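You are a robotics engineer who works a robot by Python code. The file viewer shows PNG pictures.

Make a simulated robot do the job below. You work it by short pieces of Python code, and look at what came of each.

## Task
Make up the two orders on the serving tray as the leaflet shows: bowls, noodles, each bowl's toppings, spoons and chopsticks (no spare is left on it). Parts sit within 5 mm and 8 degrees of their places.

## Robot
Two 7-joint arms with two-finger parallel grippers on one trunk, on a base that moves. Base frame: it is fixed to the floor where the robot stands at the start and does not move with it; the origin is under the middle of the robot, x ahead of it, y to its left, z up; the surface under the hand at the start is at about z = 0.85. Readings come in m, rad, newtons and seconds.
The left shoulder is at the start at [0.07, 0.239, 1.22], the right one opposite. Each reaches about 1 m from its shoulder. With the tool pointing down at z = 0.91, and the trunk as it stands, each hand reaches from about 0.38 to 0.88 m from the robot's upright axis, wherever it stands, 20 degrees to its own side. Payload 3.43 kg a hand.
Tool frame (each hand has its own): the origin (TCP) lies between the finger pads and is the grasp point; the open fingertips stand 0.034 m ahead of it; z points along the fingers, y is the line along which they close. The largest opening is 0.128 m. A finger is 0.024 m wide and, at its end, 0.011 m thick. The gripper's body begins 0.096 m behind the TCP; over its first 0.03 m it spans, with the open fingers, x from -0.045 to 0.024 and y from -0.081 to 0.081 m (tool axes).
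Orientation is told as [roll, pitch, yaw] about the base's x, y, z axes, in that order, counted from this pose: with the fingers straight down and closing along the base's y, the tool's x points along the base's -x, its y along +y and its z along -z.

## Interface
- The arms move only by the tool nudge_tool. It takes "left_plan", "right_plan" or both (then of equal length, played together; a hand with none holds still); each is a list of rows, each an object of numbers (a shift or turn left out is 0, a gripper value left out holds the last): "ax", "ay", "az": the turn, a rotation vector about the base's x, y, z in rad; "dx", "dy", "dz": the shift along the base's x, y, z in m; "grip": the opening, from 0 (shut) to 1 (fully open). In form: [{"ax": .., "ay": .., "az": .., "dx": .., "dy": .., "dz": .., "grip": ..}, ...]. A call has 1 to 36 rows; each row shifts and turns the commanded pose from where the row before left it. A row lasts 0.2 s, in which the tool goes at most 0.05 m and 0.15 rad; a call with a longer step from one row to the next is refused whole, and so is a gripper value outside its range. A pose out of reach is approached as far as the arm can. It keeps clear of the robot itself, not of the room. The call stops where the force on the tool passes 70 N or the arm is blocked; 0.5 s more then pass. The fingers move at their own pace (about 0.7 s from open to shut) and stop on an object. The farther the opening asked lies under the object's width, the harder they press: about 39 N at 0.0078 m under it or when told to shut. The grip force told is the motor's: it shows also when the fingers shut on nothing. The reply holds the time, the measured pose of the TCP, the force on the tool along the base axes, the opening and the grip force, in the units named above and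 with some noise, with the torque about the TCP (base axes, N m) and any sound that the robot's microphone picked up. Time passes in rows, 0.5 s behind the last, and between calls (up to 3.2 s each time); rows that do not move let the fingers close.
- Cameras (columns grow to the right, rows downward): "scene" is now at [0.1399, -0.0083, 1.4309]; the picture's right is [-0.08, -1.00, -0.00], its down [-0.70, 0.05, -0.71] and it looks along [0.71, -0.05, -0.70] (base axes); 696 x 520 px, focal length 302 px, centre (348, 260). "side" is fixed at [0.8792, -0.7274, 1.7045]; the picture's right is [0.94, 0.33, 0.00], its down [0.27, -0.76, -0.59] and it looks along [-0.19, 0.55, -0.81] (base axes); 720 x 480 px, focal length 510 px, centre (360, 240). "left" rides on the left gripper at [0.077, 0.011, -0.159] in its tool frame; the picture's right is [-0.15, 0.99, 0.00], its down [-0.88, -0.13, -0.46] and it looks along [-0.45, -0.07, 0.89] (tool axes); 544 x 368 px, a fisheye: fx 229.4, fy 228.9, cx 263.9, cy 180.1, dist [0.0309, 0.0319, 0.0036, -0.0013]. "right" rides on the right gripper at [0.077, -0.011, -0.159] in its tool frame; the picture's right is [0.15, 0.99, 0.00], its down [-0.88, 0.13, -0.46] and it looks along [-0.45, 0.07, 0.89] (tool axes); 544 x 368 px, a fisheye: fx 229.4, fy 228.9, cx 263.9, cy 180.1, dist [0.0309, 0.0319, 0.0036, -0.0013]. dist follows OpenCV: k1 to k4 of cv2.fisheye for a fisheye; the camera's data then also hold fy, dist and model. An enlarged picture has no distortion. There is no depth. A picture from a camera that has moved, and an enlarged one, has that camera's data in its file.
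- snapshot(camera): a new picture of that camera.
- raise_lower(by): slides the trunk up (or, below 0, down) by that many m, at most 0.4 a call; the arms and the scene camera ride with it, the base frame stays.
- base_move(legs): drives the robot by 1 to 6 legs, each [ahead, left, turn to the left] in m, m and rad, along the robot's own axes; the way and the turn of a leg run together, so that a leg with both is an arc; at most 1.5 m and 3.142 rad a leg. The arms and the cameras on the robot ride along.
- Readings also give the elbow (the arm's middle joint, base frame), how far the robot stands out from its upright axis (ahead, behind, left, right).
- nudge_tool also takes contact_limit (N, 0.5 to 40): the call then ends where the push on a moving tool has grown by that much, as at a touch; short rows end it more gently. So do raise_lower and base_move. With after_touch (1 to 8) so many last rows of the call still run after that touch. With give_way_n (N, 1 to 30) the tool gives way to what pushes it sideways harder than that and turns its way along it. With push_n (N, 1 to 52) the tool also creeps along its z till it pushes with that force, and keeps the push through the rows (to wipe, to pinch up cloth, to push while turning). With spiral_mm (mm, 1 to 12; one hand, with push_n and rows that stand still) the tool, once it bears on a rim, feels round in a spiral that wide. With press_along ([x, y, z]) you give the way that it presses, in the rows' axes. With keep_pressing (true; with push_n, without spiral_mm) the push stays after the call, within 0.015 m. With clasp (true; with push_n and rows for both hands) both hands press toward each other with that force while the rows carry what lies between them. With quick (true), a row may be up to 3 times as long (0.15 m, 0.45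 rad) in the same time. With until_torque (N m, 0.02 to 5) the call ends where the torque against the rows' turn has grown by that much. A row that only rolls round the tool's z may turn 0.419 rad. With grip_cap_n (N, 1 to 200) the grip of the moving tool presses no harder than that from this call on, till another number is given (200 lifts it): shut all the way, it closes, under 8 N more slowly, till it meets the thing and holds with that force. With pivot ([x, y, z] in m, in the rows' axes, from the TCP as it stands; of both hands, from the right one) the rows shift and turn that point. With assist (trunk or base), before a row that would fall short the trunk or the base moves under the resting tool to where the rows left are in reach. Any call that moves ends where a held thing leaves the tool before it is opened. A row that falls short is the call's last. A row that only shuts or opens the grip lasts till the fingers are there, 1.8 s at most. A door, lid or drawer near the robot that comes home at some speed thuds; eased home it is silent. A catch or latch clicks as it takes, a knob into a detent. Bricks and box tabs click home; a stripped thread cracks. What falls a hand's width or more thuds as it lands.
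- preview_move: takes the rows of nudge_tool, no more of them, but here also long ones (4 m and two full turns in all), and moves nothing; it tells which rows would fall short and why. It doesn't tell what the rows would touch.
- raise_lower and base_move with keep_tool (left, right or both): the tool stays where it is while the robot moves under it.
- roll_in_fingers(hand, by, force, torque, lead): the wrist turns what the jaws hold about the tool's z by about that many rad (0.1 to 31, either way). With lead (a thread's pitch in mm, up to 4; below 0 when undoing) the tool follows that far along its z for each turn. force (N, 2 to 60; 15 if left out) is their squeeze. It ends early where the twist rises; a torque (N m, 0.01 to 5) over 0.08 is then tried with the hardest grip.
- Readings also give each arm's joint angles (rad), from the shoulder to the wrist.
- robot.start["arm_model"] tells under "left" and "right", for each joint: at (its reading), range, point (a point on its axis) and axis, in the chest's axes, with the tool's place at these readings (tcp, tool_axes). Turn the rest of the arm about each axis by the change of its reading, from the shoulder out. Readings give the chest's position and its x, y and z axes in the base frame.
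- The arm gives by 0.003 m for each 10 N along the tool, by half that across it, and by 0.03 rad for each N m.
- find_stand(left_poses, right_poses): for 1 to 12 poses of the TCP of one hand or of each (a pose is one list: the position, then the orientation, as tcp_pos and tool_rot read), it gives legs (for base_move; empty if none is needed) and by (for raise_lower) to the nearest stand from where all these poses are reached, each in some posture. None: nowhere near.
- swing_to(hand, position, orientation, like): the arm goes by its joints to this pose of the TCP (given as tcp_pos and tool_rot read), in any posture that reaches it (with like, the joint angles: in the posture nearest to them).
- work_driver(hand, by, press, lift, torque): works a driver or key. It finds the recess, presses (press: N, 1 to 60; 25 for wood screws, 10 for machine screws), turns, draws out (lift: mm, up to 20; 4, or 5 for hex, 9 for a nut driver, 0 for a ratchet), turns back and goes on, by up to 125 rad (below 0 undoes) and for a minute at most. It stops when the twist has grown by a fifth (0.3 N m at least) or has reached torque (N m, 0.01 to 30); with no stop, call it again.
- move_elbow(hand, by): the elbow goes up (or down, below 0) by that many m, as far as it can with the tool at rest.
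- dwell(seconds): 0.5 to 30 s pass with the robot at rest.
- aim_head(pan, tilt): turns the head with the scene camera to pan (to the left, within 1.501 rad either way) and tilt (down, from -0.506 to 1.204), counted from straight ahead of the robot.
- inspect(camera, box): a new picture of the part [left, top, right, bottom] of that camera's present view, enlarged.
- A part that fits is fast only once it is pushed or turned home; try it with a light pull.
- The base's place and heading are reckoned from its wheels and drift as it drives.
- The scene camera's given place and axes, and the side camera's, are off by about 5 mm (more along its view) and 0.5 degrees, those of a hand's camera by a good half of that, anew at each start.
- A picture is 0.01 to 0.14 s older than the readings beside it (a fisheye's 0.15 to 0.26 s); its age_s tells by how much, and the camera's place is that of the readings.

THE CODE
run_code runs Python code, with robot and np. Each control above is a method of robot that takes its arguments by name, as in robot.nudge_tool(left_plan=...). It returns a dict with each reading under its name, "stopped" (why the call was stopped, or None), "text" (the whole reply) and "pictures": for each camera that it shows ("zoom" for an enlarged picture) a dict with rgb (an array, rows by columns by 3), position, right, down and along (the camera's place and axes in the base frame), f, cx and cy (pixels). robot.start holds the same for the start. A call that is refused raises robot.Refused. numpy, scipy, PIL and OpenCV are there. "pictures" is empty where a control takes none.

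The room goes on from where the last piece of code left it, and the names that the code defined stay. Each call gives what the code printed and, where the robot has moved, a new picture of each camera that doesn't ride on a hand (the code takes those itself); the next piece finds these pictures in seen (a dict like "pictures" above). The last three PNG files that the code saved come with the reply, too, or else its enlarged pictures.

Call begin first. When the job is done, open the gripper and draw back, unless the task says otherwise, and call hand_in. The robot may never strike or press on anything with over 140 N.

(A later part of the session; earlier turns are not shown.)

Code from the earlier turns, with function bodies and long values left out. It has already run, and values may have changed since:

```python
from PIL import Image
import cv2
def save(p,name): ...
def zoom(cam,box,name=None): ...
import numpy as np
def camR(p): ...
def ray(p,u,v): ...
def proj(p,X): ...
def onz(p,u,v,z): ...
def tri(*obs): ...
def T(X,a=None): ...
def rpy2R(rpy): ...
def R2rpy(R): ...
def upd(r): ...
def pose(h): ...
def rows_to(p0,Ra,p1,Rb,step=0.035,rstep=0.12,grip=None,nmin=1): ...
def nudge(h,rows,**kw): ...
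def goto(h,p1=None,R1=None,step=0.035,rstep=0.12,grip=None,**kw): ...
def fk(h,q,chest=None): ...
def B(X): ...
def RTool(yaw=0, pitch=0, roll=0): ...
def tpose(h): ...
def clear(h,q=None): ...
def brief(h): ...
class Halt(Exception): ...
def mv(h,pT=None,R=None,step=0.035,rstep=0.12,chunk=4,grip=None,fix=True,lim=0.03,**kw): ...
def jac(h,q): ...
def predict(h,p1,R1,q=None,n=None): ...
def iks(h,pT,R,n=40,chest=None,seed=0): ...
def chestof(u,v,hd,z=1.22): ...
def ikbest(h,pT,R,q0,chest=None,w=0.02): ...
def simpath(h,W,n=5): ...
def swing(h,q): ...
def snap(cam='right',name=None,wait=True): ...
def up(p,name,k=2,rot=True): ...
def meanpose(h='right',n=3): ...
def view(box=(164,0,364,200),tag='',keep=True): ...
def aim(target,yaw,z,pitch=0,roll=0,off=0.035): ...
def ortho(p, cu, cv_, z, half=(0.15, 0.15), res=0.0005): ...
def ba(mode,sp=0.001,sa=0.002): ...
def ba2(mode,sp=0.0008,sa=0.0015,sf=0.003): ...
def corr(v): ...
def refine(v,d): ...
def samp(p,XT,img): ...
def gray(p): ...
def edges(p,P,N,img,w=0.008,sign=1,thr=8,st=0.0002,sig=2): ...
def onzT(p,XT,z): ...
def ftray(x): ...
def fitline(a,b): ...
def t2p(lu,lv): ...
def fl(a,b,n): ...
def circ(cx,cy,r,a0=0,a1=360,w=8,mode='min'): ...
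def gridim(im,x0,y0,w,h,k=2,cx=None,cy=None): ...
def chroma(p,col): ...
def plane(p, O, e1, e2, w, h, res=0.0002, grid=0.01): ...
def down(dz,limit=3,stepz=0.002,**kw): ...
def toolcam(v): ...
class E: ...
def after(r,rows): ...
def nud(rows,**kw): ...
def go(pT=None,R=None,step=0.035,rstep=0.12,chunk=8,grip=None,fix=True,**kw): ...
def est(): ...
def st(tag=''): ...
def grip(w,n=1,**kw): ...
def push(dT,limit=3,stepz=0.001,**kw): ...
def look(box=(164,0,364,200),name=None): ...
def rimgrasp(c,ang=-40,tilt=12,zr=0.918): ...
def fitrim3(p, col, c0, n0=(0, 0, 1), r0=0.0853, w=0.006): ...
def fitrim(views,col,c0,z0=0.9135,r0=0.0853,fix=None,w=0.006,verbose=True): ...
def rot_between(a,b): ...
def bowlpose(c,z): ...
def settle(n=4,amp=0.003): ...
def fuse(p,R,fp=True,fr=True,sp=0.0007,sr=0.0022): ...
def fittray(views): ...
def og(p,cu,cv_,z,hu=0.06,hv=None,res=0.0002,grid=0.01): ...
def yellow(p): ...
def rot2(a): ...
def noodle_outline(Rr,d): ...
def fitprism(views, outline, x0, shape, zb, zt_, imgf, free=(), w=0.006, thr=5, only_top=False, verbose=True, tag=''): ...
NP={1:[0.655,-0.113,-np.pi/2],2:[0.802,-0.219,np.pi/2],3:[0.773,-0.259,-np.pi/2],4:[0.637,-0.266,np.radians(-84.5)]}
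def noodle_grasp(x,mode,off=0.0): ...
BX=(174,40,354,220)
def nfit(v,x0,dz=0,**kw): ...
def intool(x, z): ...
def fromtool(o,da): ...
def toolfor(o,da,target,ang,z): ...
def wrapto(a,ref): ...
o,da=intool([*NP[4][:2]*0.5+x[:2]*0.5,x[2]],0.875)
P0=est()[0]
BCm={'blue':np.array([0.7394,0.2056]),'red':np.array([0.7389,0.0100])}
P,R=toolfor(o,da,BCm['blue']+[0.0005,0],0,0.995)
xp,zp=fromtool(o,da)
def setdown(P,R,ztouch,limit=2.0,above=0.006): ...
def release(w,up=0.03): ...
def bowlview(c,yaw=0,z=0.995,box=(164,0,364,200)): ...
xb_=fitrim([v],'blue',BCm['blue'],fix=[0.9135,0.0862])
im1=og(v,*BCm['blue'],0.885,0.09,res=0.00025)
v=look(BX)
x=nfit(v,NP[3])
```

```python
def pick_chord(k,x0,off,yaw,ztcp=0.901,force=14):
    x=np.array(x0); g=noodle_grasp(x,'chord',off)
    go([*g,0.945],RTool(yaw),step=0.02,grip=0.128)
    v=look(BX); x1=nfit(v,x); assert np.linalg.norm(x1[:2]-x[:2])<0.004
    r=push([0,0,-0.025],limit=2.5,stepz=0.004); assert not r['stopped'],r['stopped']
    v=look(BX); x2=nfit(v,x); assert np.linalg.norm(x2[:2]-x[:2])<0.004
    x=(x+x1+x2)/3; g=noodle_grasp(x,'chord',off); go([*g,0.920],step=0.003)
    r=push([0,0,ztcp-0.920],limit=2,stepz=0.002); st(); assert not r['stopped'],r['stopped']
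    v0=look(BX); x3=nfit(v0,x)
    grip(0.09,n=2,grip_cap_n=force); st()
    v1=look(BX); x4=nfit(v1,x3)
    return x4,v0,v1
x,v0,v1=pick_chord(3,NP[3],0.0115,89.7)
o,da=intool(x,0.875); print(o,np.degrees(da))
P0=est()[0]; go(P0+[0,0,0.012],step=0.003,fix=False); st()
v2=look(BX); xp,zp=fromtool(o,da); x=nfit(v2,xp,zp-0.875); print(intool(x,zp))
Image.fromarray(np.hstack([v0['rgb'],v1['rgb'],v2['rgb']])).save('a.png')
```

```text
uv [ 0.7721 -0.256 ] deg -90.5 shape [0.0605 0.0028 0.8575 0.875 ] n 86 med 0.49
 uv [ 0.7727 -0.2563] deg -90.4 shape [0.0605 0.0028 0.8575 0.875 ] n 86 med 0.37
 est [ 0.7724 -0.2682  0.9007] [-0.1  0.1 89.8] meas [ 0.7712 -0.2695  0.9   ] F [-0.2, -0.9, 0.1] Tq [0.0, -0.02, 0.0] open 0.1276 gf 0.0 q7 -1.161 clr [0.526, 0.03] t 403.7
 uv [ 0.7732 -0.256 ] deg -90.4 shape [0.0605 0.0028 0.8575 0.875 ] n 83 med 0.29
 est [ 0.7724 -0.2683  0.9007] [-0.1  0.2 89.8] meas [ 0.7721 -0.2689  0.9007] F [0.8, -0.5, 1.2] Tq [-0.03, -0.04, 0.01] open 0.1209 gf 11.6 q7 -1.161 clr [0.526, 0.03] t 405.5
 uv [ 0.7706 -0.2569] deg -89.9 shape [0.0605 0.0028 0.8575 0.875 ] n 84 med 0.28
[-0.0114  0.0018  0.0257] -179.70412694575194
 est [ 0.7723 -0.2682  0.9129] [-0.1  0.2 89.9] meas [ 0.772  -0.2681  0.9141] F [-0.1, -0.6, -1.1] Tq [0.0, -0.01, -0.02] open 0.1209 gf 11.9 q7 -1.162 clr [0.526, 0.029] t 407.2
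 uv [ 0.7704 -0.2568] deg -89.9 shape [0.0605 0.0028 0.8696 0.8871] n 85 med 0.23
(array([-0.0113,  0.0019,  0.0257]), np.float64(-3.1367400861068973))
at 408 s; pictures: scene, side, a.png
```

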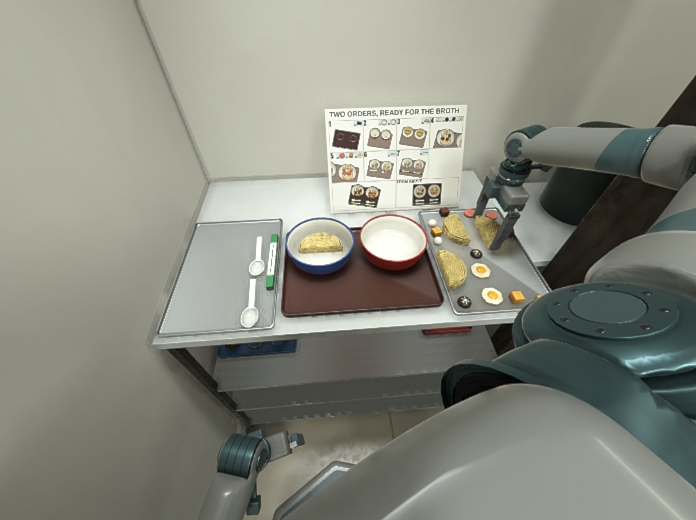

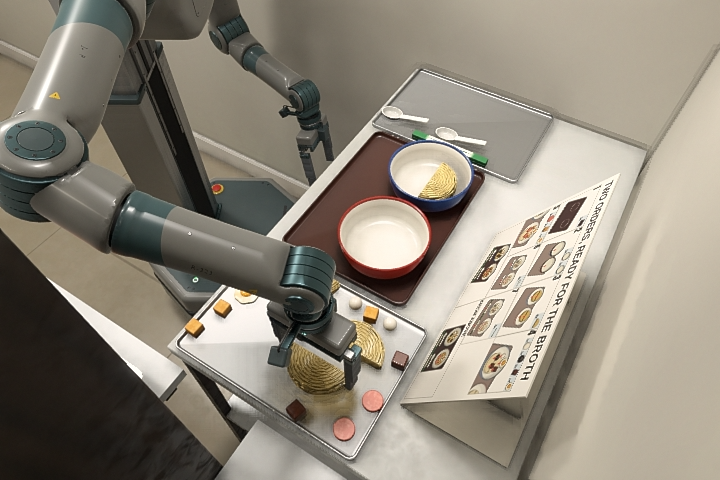

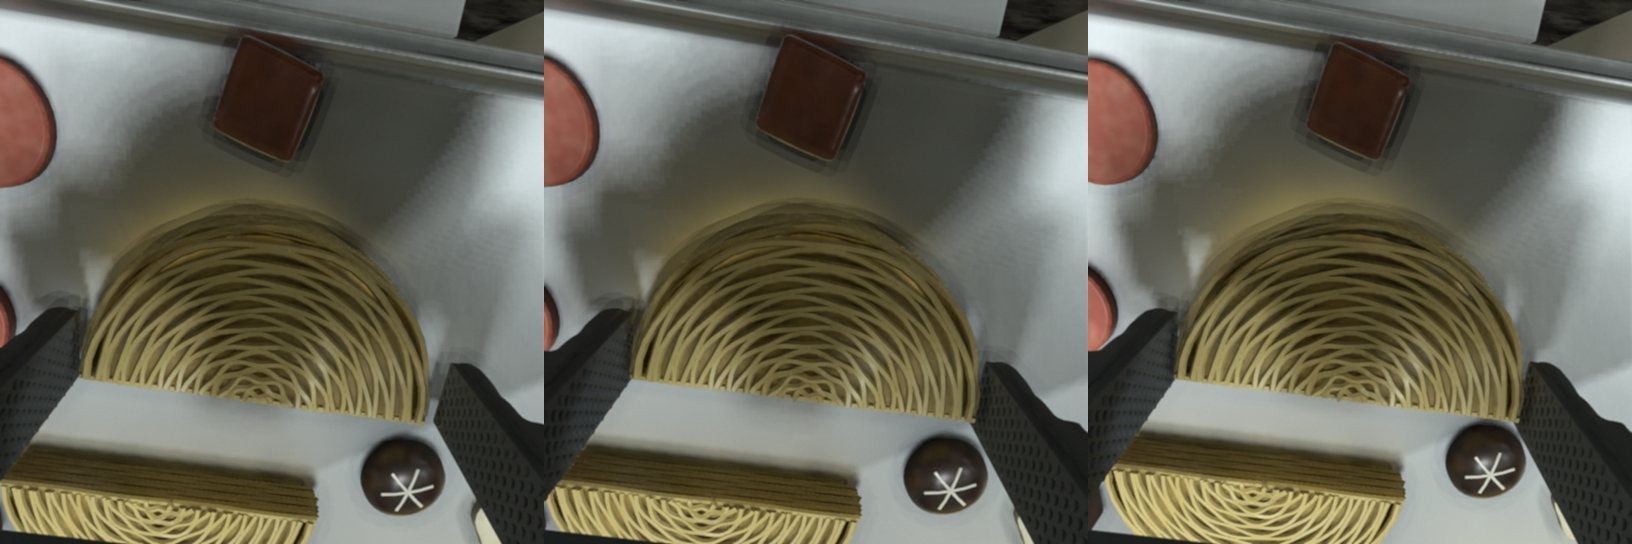

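```python
o[1]=0.0004; da=-np.pi+0.004
P0=est()[0]; go([P0[0],P0[1],0.997],step=0.02,fix=False)
P,R=toolfor(o,da,BCm['blue']+[-0.0005,-0.0002],-np.pi,0.997); print(P)
go(P,R,step=0.025,rstep=0.1); st()
v=look(BX); xp,zp=fromtool(o,da); x=nfit(v,xp,zp-0.875); print(intool(x,zp))
fitrim([v],'blue',BCm['blue'],fix=[0.9135,0.0862])
r=setdown(P,R,0.9111)
v0=look(BX)
Image.fromarray(np.hstack([v['rgb'],v0['rgb']])).save('a.png')
```

```text
[0.7275 0.205  0.997 ]
 est [0.7273 0.2053 0.9963] [-0.   0.  -0.2] meas [0.7268 0.2058 0.9946] F [0.4, 0.8, -1.3] Tq [-0.01, 0.02, -0.01] open 0.1209 gf 11.5 q7 1.395 clr [0.295, 0.243] t 415.1
 uv [0.7374 0.2059] deg -181.1 shape [0.0605 0.0028 0.9529 0.9704] n 80 med 0.65
(array([-0.01  ,  0.0006,  0.0257]), np.float64(-3.1556462622530512))
blue [0.7397 0.2057 0.9135 0.0862] n 104 med 0.39
touch est [0.7279 0.205  0.9102] [ 0.   0.  -0.2] meas [0.7284 0.205  0.9102] F [1.0, 0.4, -1.0] Tq [0.0, -0.05, -0.01] open 0.1209 gf 11.5 q7 1.375 clr [0.296, 0.244] t 425.5
at 426 s; pictures: scene, side, a.png
```

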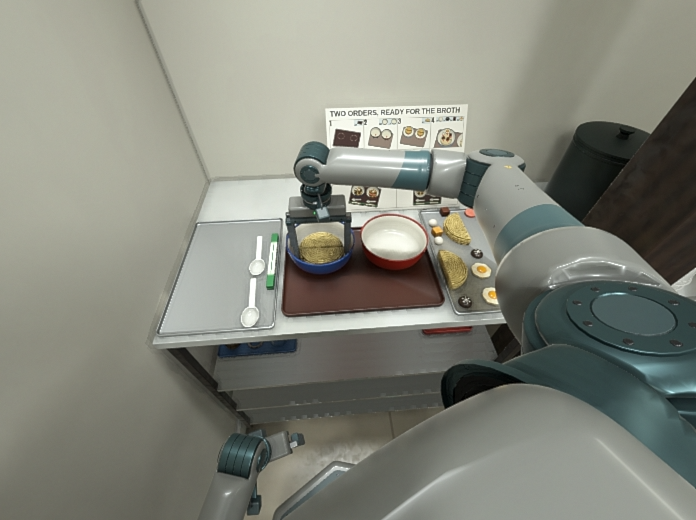

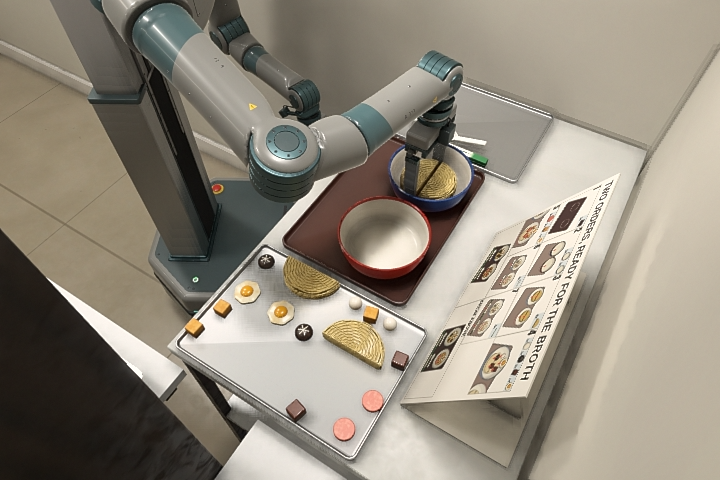

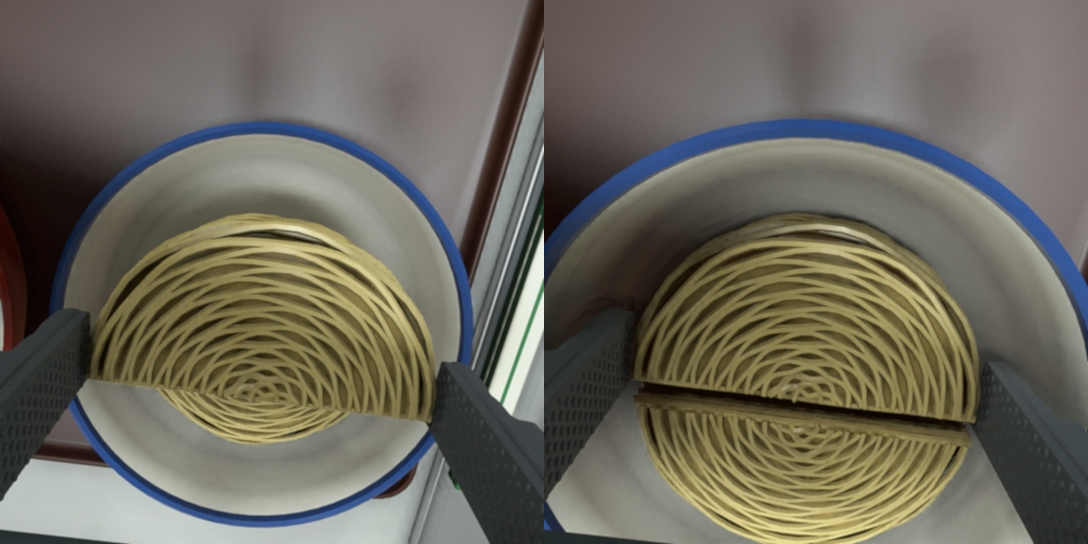

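```python
release(0.1248)
go(est()[0]+[0,0,0.06],step=0.02,fix=False)
v=bowlview('blue',90); xb_=fitrim([v],'blue',BCm['blue'],fix=[0.9135,0.0862])
im1=og(v,*xb_[:2],0.885,0.09,res=0.00025).copy(); cv2.circle(im1,(360,360),int(0.0605/0.00025),(255,0,0),1); cv2.line(im1,(0,360),(720,360),(255,0,0),1)
go([0.80,-0.15,1.02],RTool(90)); P,R=aim([0.82,-0.19,0.87],90,0.98); go(P,R); v=look((164,0,364,200)); x=nfit(v,NP[2]); st()
Image.fromarray(np.hstack([im1,og(v,0.82,-0.19,0.877,0.09,res=0.00025)])).save('a.png')
```

```text
open est [0.7277 0.205  0.9104] [-0.  -0.  -0.3] meas [0.7286 0.2053 0.9105] F [1.0, 1.6, 0.8] Tq [-0.05, 0.0, -0.01] open 0.1248 gf 0.1 q7 1.374 clr [0.295, 0.245] t 426.5
blue [0.7401 0.2044 0.9135 0.0862] n 119 med 0.34
 uv [ 0.8031 -0.221 ] deg 89.9 shape [0.0605 0.0028 0.8575 0.875 ] n 86 med 0.2
 est [ 0.8205 -0.156   0.9805] [-0.  0. 90.] meas [ 0.8208 -0.1553  0.9804] F [-0.8, 0.0, 0.3] Tq [0.03, -0.01, 0.01] open 0.1277 gf 0.1 q7 -0.972 clr [0.525, 0.048] t 440.5
at 441 s; pictures: scene, side, a.png
```

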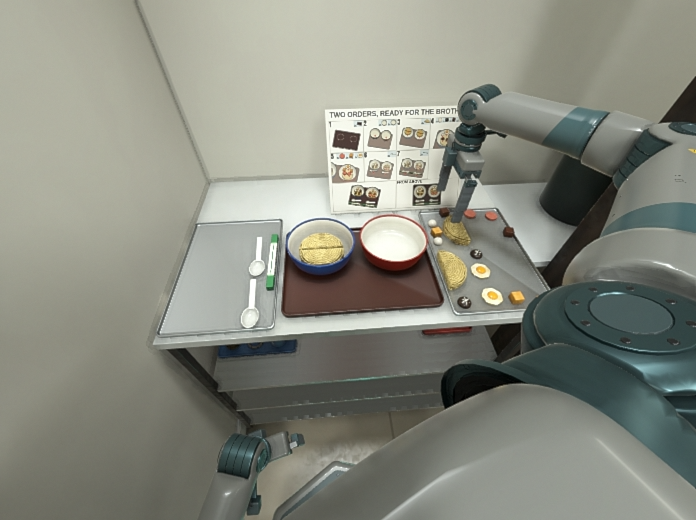

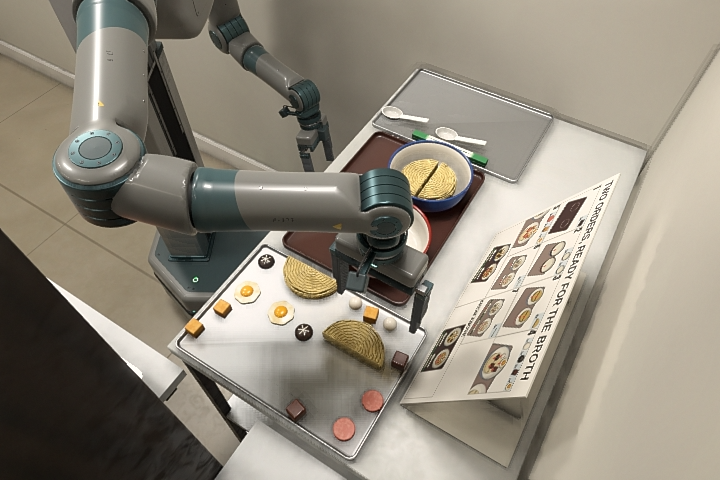

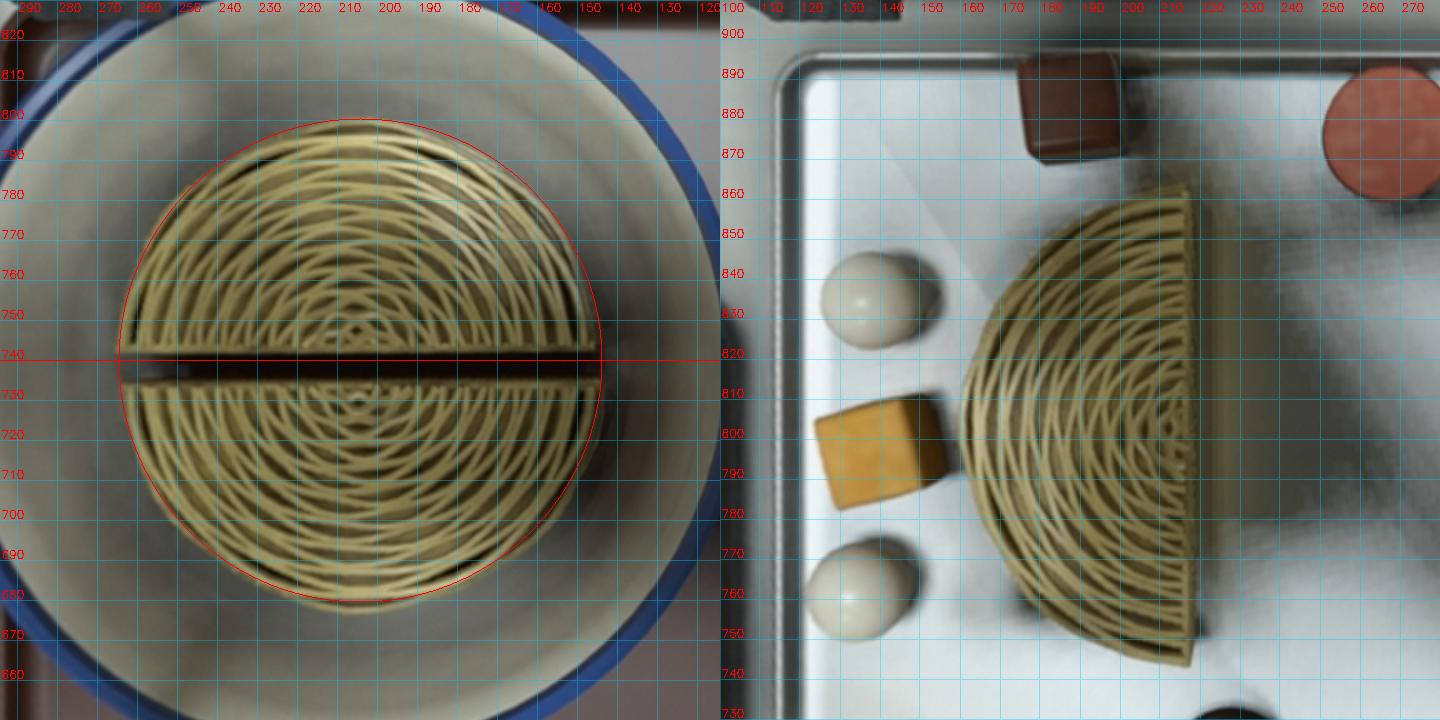

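```python
NP[2]=np.array([0.8031,-0.2203,np.radians(90)])
x,v0,v1=pick_chord(2,NP[2],0.005,90)
o,da=intool(x,0.875); print(o,np.degrees(da))
P0=est()[0]; go(P0+[0,0,0.012],step=0.003,fix=False); st()
v2=look(BX); xp,zp=fromtool(o,da); x=nfit(v2,xp,zp-0.875); print(intool(x,zp))
Image.fromarray(np.hstack([v0['rgb'],v1['rgb'],v2['rgb']])).save('a.png')
```

```text
uv [ 0.8022 -0.2197] deg 90.5 shape [0.0605 0.0028 0.8575 0.875 ] n 71 med 0.38
 uv [ 0.8023 -0.2206] deg 90.9 shape [0.0605 0.0028 0.8575 0.875 ] n 65 med 0.36
 est [ 0.8023 -0.2149  0.901 ] [-0.  -0.  89.9] meas [ 0.8017 -0.2145  0.9015] F [0.2, 0.4, 0.2] Tq [0.0, 0.02, 0.01] open 0.1277 gf 0.0 q7 -1.082 clr [0.526, 0.036] t 447.5
 uv [ 0.8036 -0.2213] deg 90.5 shape [0.0605 0.0028 0.8575 0.875 ] n 65 med 0.42
 est [ 0.8023 -0.2148  0.9011] [ 0.  -0.  89.9] meas [ 0.8017 -0.2146  0.9012] F [-1.0, 0.4, -1.0] Tq [0.0, 0.01, -0.02] open 0.1212 gf 11.7 q7 -1.087 clr [0.526, 0.036] t 449.1
 uv [ 0.802  -0.2195] deg 89.9 shape [0.0605 0.0028 0.8575 0.875 ] n 60 med 0.51
[0.0049 0.0004 0.0262] -0.0911313295594717
 est [ 0.8024 -0.2146  0.9133] [ 0. -0. 90.] meas [ 0.8023 -0.2141  0.9136] F [-1.2, -0.1, -1.4] Tq [-0.03, -0.01, 0.03] open 0.1212 gf 11.2 q7 -1.087 clr [0.526, 0.035] t 450.8
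 uv [ 0.8023 -0.2201] deg 89.4 shape [0.0605 0.0028 0.8697 0.8872] n 74 med 0.59
(array([0.0056, 0.0001, 0.0262]), np.float64(-0.010352628440102984))
at 451 s; pictures: scene, side, a.png
```

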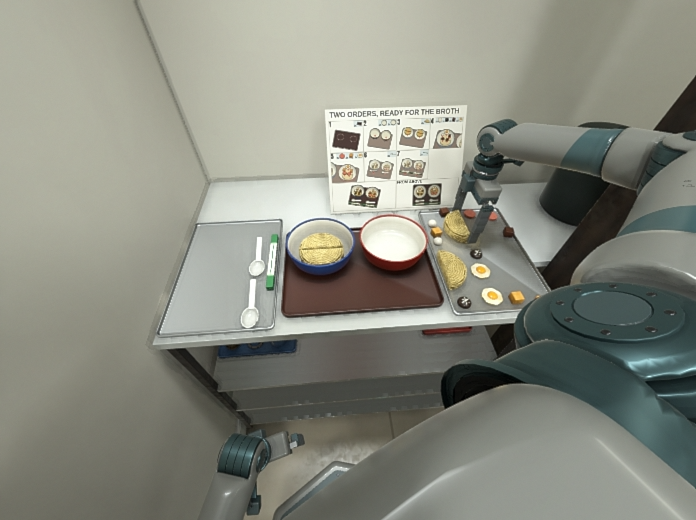

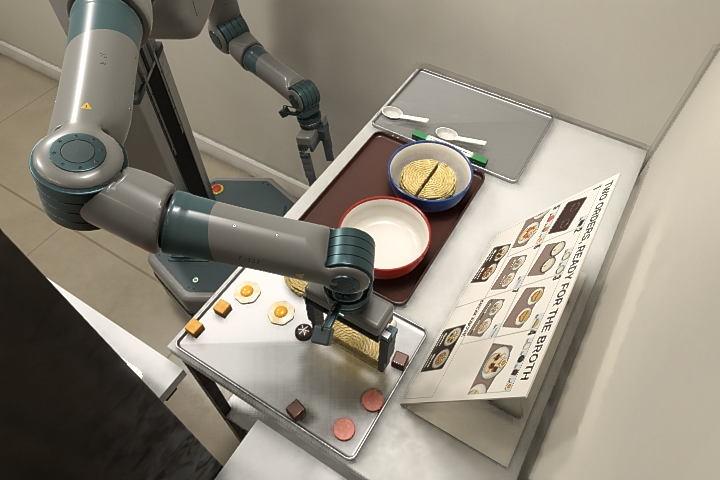

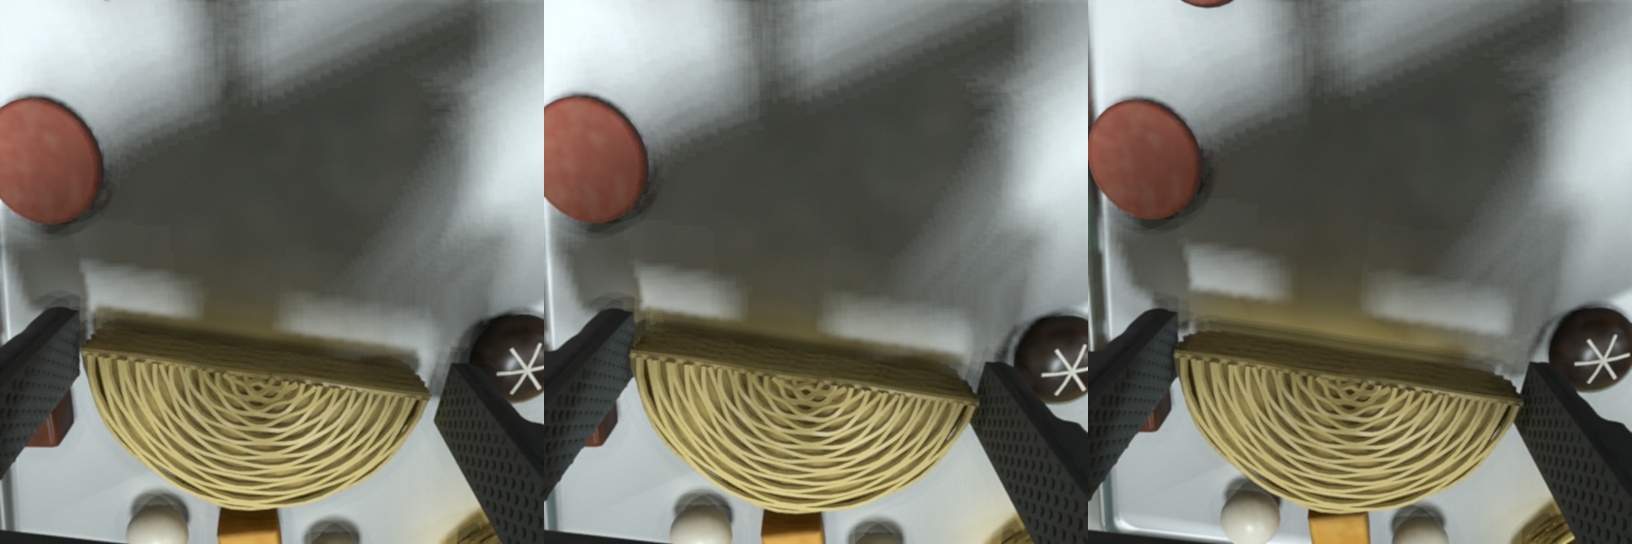

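```python
o=np.array([0.0052,0.0002,0.0262]); da=-0.002
P0=est()[0]; go([P0[0],P0[1],0.997],step=0.02,fix=False)
P,R=toolfor(o,da,BCm['red'],0,0.997); print(P)
go(P,R,step=0.025,rstep=0.1); st()
va=look(BX); xp,zp=fromtool(o,da); x=nfit(va,xp,zp-0.875); print(intool(x,zp))
fitrim([va],'red',BCm['red'],fix=[0.9135,0.0862])
r=setdown(P,R,0.911)
assert r['stopped'] and abs(est()[0][2]-0.911)<0.002
release(0.1250)
go(est()[0]+[0,0,0.06],step=0.02,fix=False)
v=bowlview('red',90); xr_=fitrim([v],'red',BCm['red'],fix=[0.9135,0.0862]); x=nfit(v,[*BCm['red'],0],0.0102); print('rel',(x[:2]-xr_[:2])*1e3)
im1=og(v,*xr_[:2],0.885,0.09,res=0.00025).copy(); cv2.circle(im1,(360,360),int(0.0605/0.00025),(255,0,0),1); cv2.line(im1,(0,360),(720,360),(255,0,0),1)
P,R=aim([0.64,-0.13,0.87],90,0.99); go(P,R); v=look((164,0,364,200)); x=nfit(v,NP[1]); st()
Image.fromarray(np.hstack([im1,og(v,0.64,-0.14,0.872,0.09,res=0.00025)])).save('a.png')
```

```text
[0.7441 0.0098 0.997 ]
 est [0.7445 0.0098 0.997 ] [-0.   0.   0.2] meas [0.7455 0.0098 0.9969] F [0.1, 0.2, -0.9] Tq [0.0, 0.04, -0.01] open 0.1212 gf 11.6 q7 1.089 clr [0.49, 0.087] t 457.4
 uv [0.7389 0.0108] deg -0.5 shape [0.0605 0.0028 0.9533 0.9708] n 84 med 0.39
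(array([0.0057, 0.0011, 0.0262]), np.float64(-0.012948990400446914))
red [0.7392 0.0098 0.9135 0.0862] n 68 med 0.22
touch est [0.7444 0.0092 0.911 ] [0.  0.  0.1] meas [0.7448 0.0082 0.911 ] F [0.3, 0.1, -1.1] Tq [0.0, 0.03, 0.0] open 0.1212 gf 11.6 q7 1.084 clr [0.492, 0.091] t 467.3
open est [0.7444 0.0093 0.9111] [0.  0.  0.1] meas [0.7446 0.0096 0.9112] F [0.4, 0.9, 0.7] Tq [0.01, 0.01, 0.02] open 0.125 gf 0.1 q7 1.084 clr [0.492, 0.091] t 467.9
red [0.7395 0.0096 0.9135 0.0862] n 119 med 0.38
 uv [0.7407 0.0081] deg -1.1 shape [0.0605 0.0028 0.8677 0.8852] n 86 med 0.21
rel [ 1.1959 -1.5539]
 uv [ 0.6546 -0.1094] deg -89.9 shape [0.0605 0.0028 0.8575 0.875 ] n 85 med 0.39
 est [ 0.642  -0.0996  0.991 ] [ 0.  -0.1 90. ] meas [ 0.6434 -0.1011  0.9923] F [-0.4, 1.1, 0.3] Tq [0.01, 0.02, 0.0] open 0.1282 gf 0.1 q7 -0.511 clr [0.527, 0.038] t 478.1
at 478 s; pictures: scene, side, a.png
```

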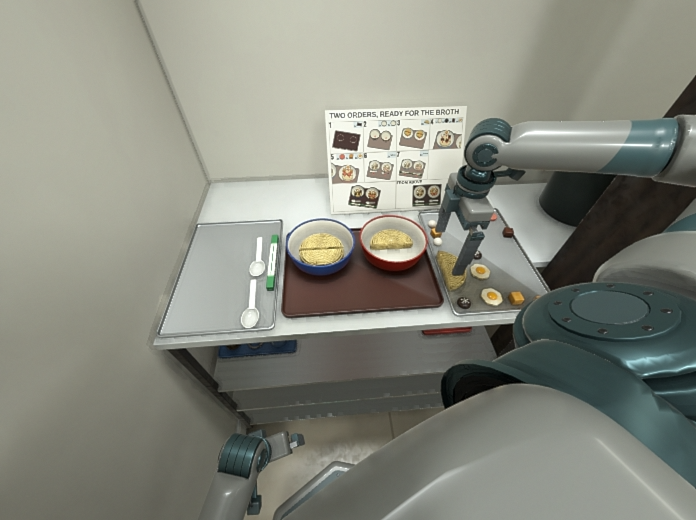

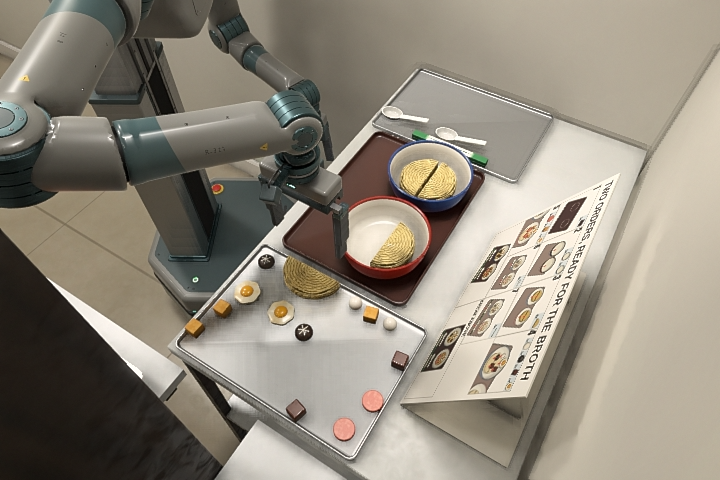

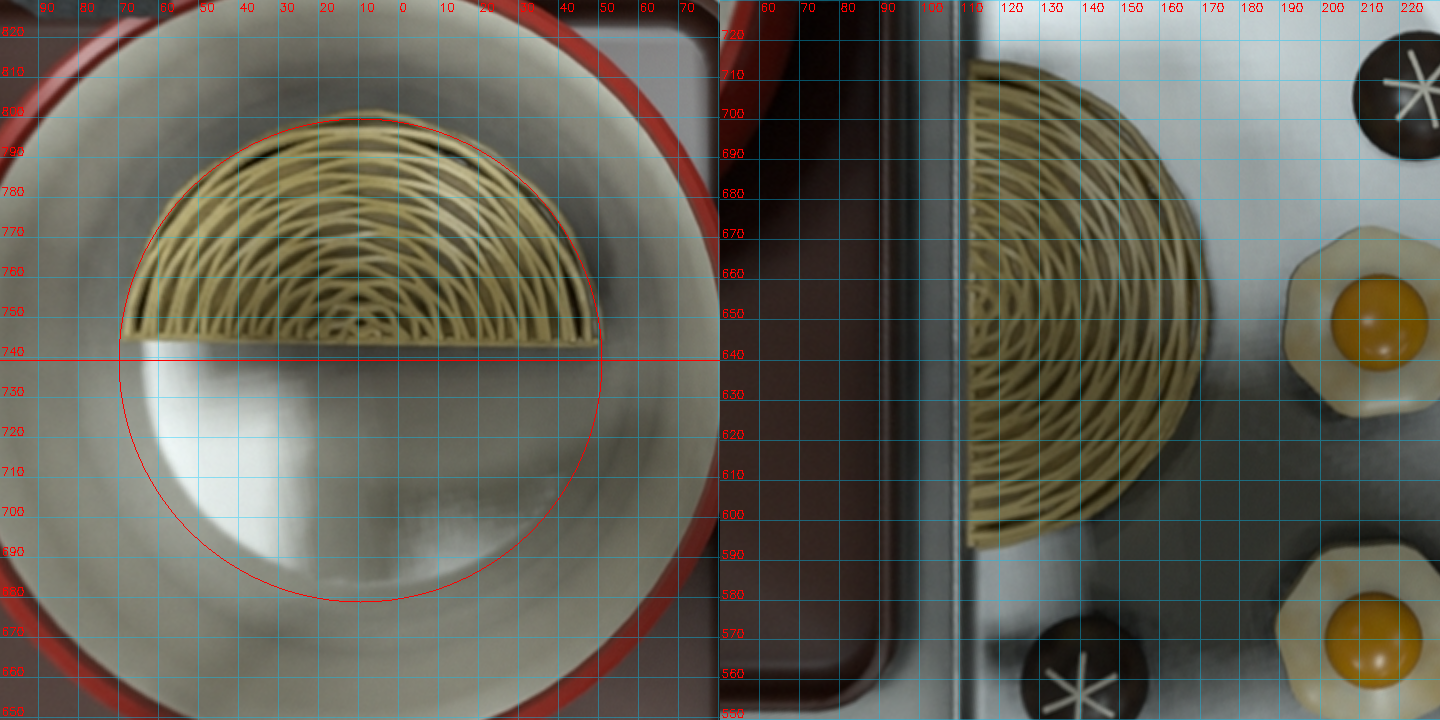

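```python
NP[1]=np.array([0.6545,-0.1097,np.radians(-90)])
x,v0,v1=pick_chord(1,NP[1],0.0115,90,ztcp=0.9015)
o,da=intool(x,0.875); print(o,np.degrees(da))
P0=est()[0]; go(P0+[0,-0.001,0.012],step=0.003,fix=False); go(P0+[0,-0.003,0.06],step=0.012,fix=False); st()
v2=look(BX); xp,zp=fromtool(o,da); x=nfit(v2,xp,zp-0.875); print(intool(x,zp))
Image.fromarray(np.hstack([v0['rgb'],v1['rgb'],v2['rgb']])).save('a.png')
z=zoom('scene',[420,200,500,270],'b.png')
```

```text
uv [ 0.6554 -0.1087] deg -90.0 shape [0.0605 0.0028 0.8575 0.875 ] n 86 med 0.33
 uv [ 0.6531 -0.1071] deg -89.9 shape [0.0605 0.0028 0.8575 0.875 ] n 86 med 0.52
 est [ 0.6542 -0.1206  0.9012] [-0.  -0.1 90. ] meas [ 0.6534 -0.1225  0.9006] F [0.8, 0.2, 1.2] Tq [0.01, -0.01, 0.01] open 0.1282 gf 0.1 q7 -0.559 clr [0.527, 0.033] t 485.6
 uv [ 0.6545 -0.1082] deg -89.9 shape [0.0605 0.0028 0.8575 0.875 ] n 86 med 0.43
 est [ 0.6541 -0.1208  0.9013] [-0.  -0.1 90. ] meas [ 0.6527 -0.1222  0.9018] F [0.1, 1.1, -0.4] Tq [0.1, 0.16, -0.03] open 0.1213 gf 11.5 q7 -0.555 clr [0.527, 0.033] t 487.6
 uv [ 0.6553 -0.1092] deg -90.0 shape [0.0605 0.0028 0.8575 0.875 ] n 85 med 0.63
[-0.0115 -0.0012  0.0263] -180.04936722495862
 est [ 0.6541 -0.1238  0.9612] [-0.  -0.1 90. ] meas [ 0.654  -0.1246  0.9604] F [0.3, 0.2, -1.6] Tq [0.0, -0.04, -0.02] open 0.1213 gf 11.3 q7 -0.586 clr [0.526, 0.04] t 490.8
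 uv [ 0.6512 -0.1113] deg -89.6 shape [0.0605 0.0028 0.9174 0.9349] n 86 med 0.76
(array([-0.0125,  0.003 ,  0.0263]), np.float64(-3.135215816583509))
at 491 s; pictures: scene, side, a.png, b.png
```

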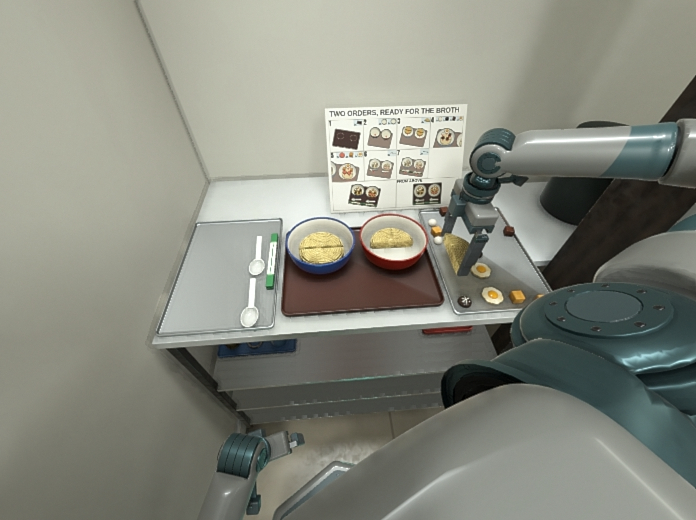

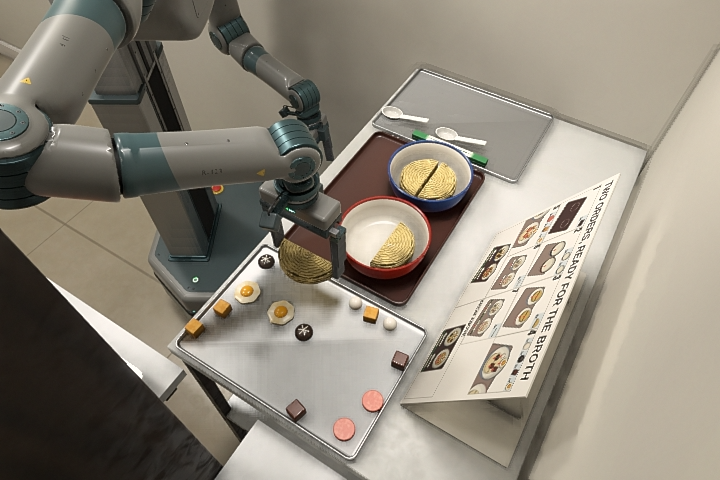

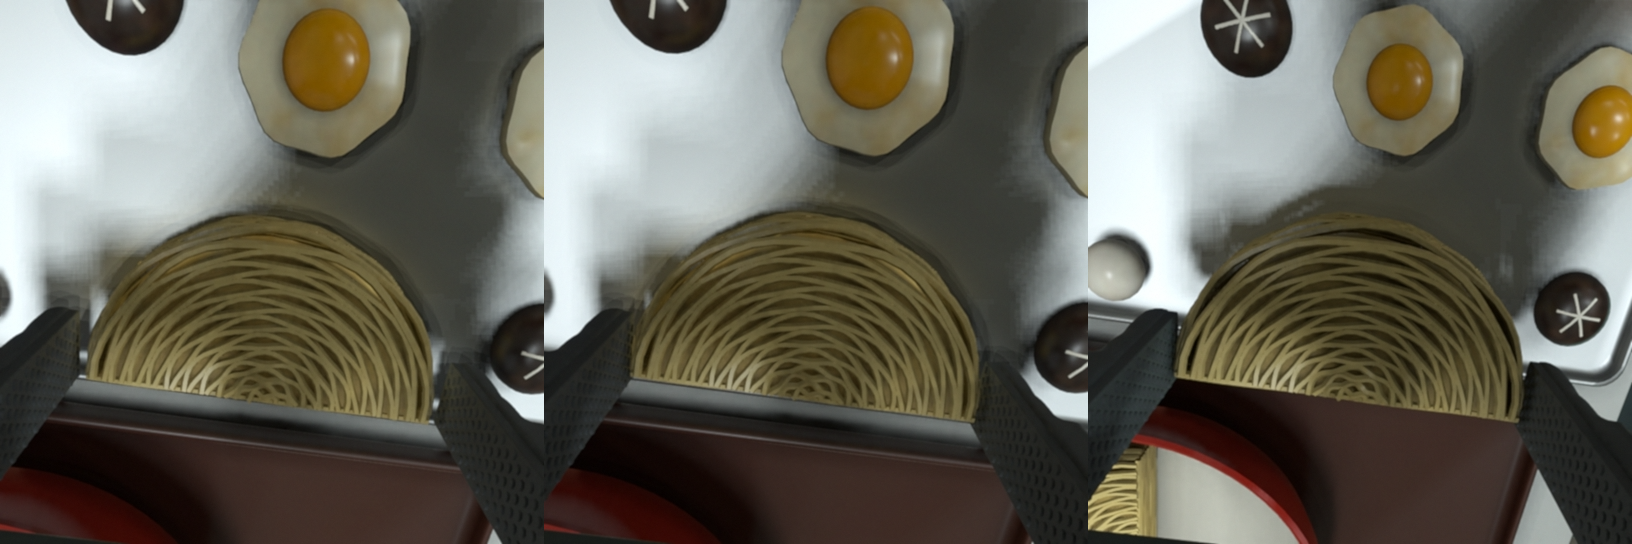

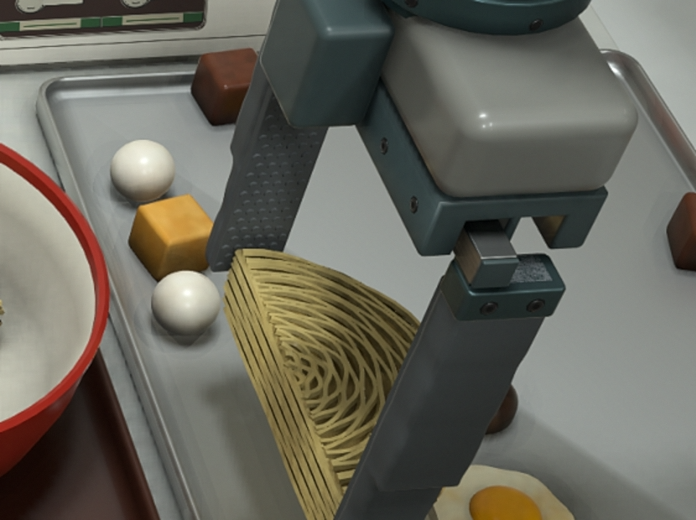

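```python
o=np.array([-0.0103,0.0003,0.0263]); da=-np.pi
P0=est()[0]; go([P0[0],P0[1],0.997],step=0.02,fix=False)
P,R=toolfor(o,da,[0.7392,0.0098],-np.pi,0.997); print(P)
go(P,R,step=0.025,rstep=0.1); st()
va=look(BX); xp,zp=fromtool(o,da); x=nfit(va,xp,zp-0.875); print(intool(x,zp))
fitrim([va],'red',BCm['red'],fix=[0.9135,0.0862])
r=setdown(P,R,0.9112)
v0=look(BX,'b.png')
assert r['stopped'] and abs(est()[0][2]-0.9112)<0.002
release(0.1250)
go(est()[0]+[0,0,0.06],step=0.02,fix=False)
def noodleview(c,yaw):
    v=bowlview(c,yaw); xr_=fitrim([v],c,BCm[c],fix=[0.9135,0.0862])
    im=og(v,*xr_[:2],0.885,0.07,res=0.0002).copy(); cv2.circle(im,(350,350),int(0.0605/0.0002),(255,0,0),1)
    for s_ in(-14,14): cv2.line(im,(0,350+s_),(700,350+s_),(255,0,0),1)
    return im,v
Image.fromarray(np.hstack([noodleview('red',0)[0],noodleview('red',90)[0]])).save('a.png')
```

```text
[0.7289 0.0095 0.997 ]
 est [0.7289 0.0094 0.9968] [ 0. -0. -0.] meas [0.7289 0.0091 0.9961] F [0.6, -0.2, -0.3] Tq [0.01, -0.03, -0.02] open 0.1213 gf 11.9 q7 1.122 clr [0.492, 0.081] t 496.8
 uv [0.7385 0.0099] deg -182.0 shape [0.0605 0.0028 0.9529 0.9704] n 81 med 0.58
(array([-0.0095,  0.0005,  0.0263]), np.float64(-3.1768622079011237))
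red [0.7384 0.0103 0.9135 0.0862] n 103 med 0.4
touch est [0.7289 0.009  0.9101] [-0.  0.  0.] meas [0.7295 0.0085 0.9101] F [0.8, 0.3, -0.2] Tq [0.01, -0.02, 0.02] open 0.1213 gf 11.5 q7 1.107 clr [0.493, 0.084] t 507.4
open est [0.7289 0.0087 0.9105] [ 0. -0. -0.] meas [0.7297 0.0087 0.9104] F [1.9, 0.2, 0.8] Tq [-0.02, -0.02, 0.03] open 0.1248 gf 0.0 q7 1.105 clr [0.492, 0.085] t 508.6
red [0.7391 0.0087 0.9135 0.0862] n 119 med 0.2
red [0.7388 0.0091 0.9135 0.0862] n 120 med 0.01
at 518 s; pictures: scene, side, b.png, a.png
```

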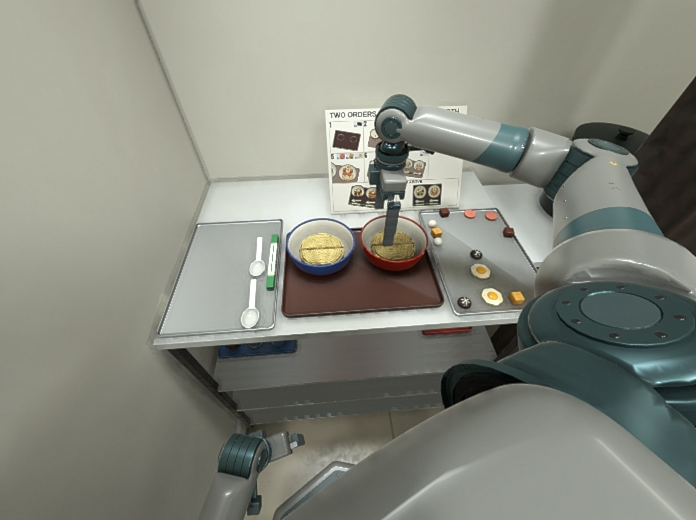

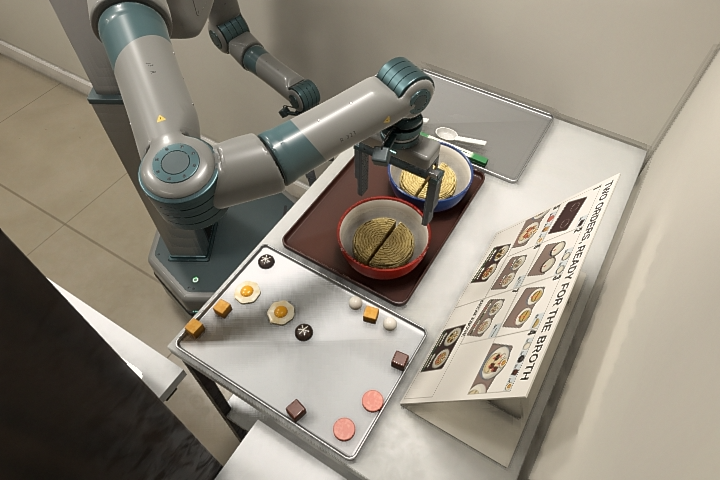

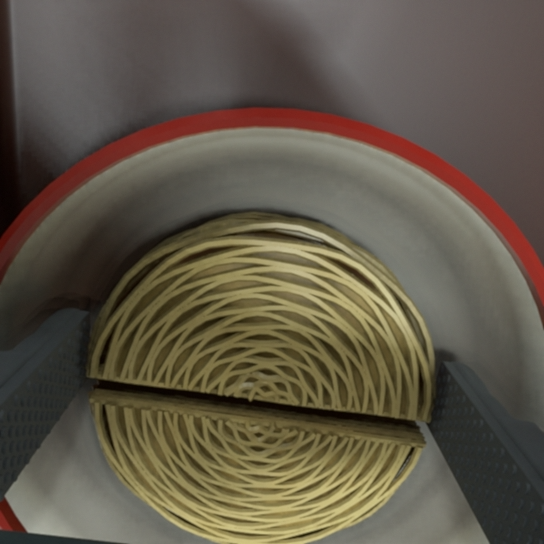

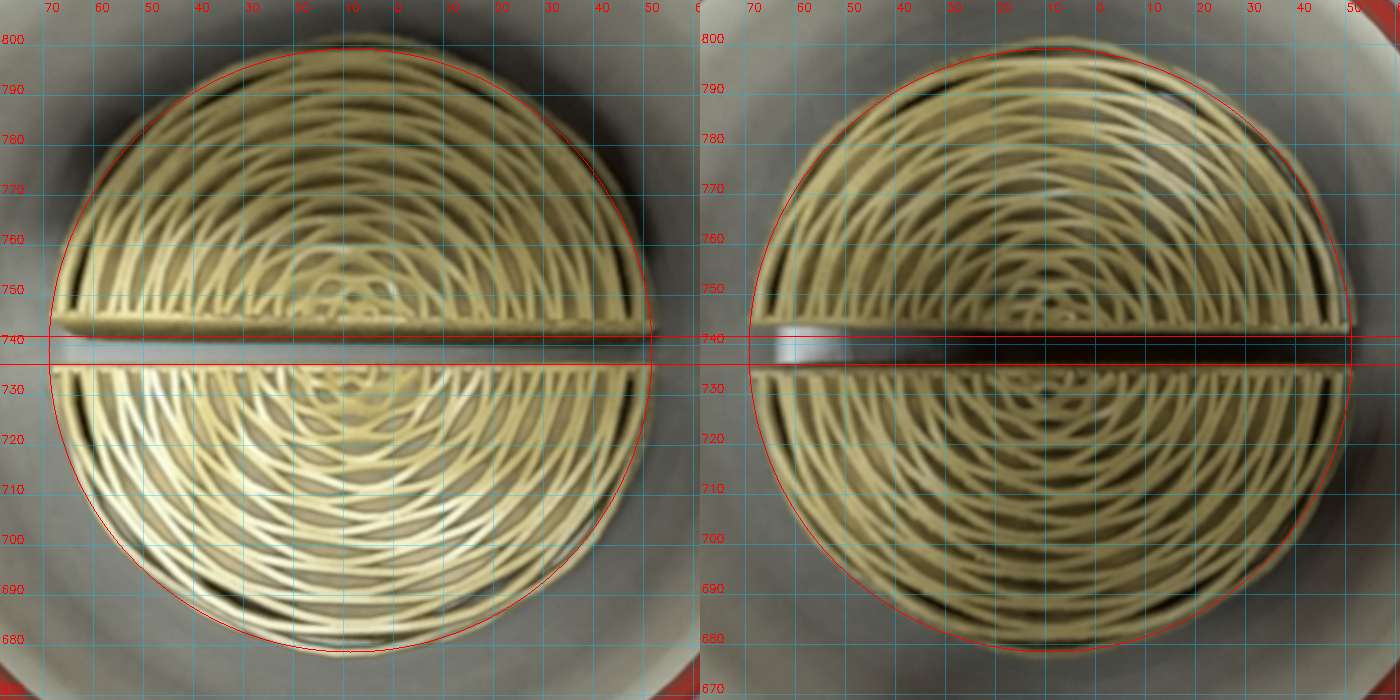

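```python
def pinchpair(c,centre):
    go([*centre,0.95],RTool(90),step=0.02,grip=0.128); settle(4); go([*centre,0.93],step=0.005)
    r=push([0,0,-0.0165],limit=2,stepz=0.0015); st(r['stopped'])
    if r['stopped']: go([*centre,0.95],step=0.005); return
    grip(0.1212,n=2,grip_cap_n=6); st('pinched')
    release(0.126); go(est()[0]+[0,0,0.05],step=0.02,fix=False)
pinchpair('red',[0.7393,0.0094]); i1,v=noodleview('red',90)
go([*BCm['blue'],0.995]); pinchpair('blue',[0.7390,0.2050]); i2,v=noodleview('blue',90)
Image.fromarray(np.hstack([i2,i1])).save('a.png')
```

```text
None est [0.7392 0.0093 0.9137] [-0.  -0.1 90. ] meas [0.7397 0.0095 0.9148] F [0.0, 0.1, 0.3] Tq [-0.01, 0.01, 0.01] open 0.128 gf 0.1 q7 -0.49 clr [0.524, 0.089] t 525.5
pinched est [0.7392 0.0092 0.914 ] [-0.  -0.1 90. ] meas [0.7393 0.0083 0.9157] F [-0.1, -0.5, -0.7] Tq [-0.01, 0.03, -0.01] open 0.1219 gf 0.2 q7 -0.49 clr [0.524, 0.089] t 526.2
open est [0.7393 0.0091 0.9141] [-0.  -0.1 90. ] meas [0.7402 0.009  0.9152] F [-0.4, 0.3, 0.1] Tq [0.0, 0.03, 0.02] open 0.1257 gf 0.0 q7 -0.49 clr [0.524, 0.089] t 527.0
red [0.7391 0.0076 0.9135 0.0862] n 119 med 0.43
None est [0.7385 0.205  0.9137] [ 0.  0. 90.] meas [0.7367 0.2048 0.9146] F [-0.1, -0.3, 0.1] Tq [0.02, 0.0, -0.01] open 0.1257 gf 0.1 q7 -0.26 clr [0.331, 0.249] t 540.8
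pinched est [0.7385 0.205  0.9137] [ 0.  0. 90.] meas [0.7369 0.2046 0.9142] F [-0.6, -0.3, 0.0] Tq [-0.01, 0.02, 0.02] open 0.122 gf 0.1 q7 -0.264 clr [0.331, 0.249] t 541.6
open est [0.7385 0.205  0.9137] [ 0.  0. 90.] meas [0.7366 0.205  0.9145] F [-0.3, 0.5, 0.5] Tq [-0.01, -0.01, -0.04] open 0.1258 gf 0.2 q7 -0.262 clr [0.331, 0.249] t 542.5
blue [0.7409 0.2046 0.9135 0.0862] n 118 med 0.4
at 547 s; pictures: scene, side, a.png
```

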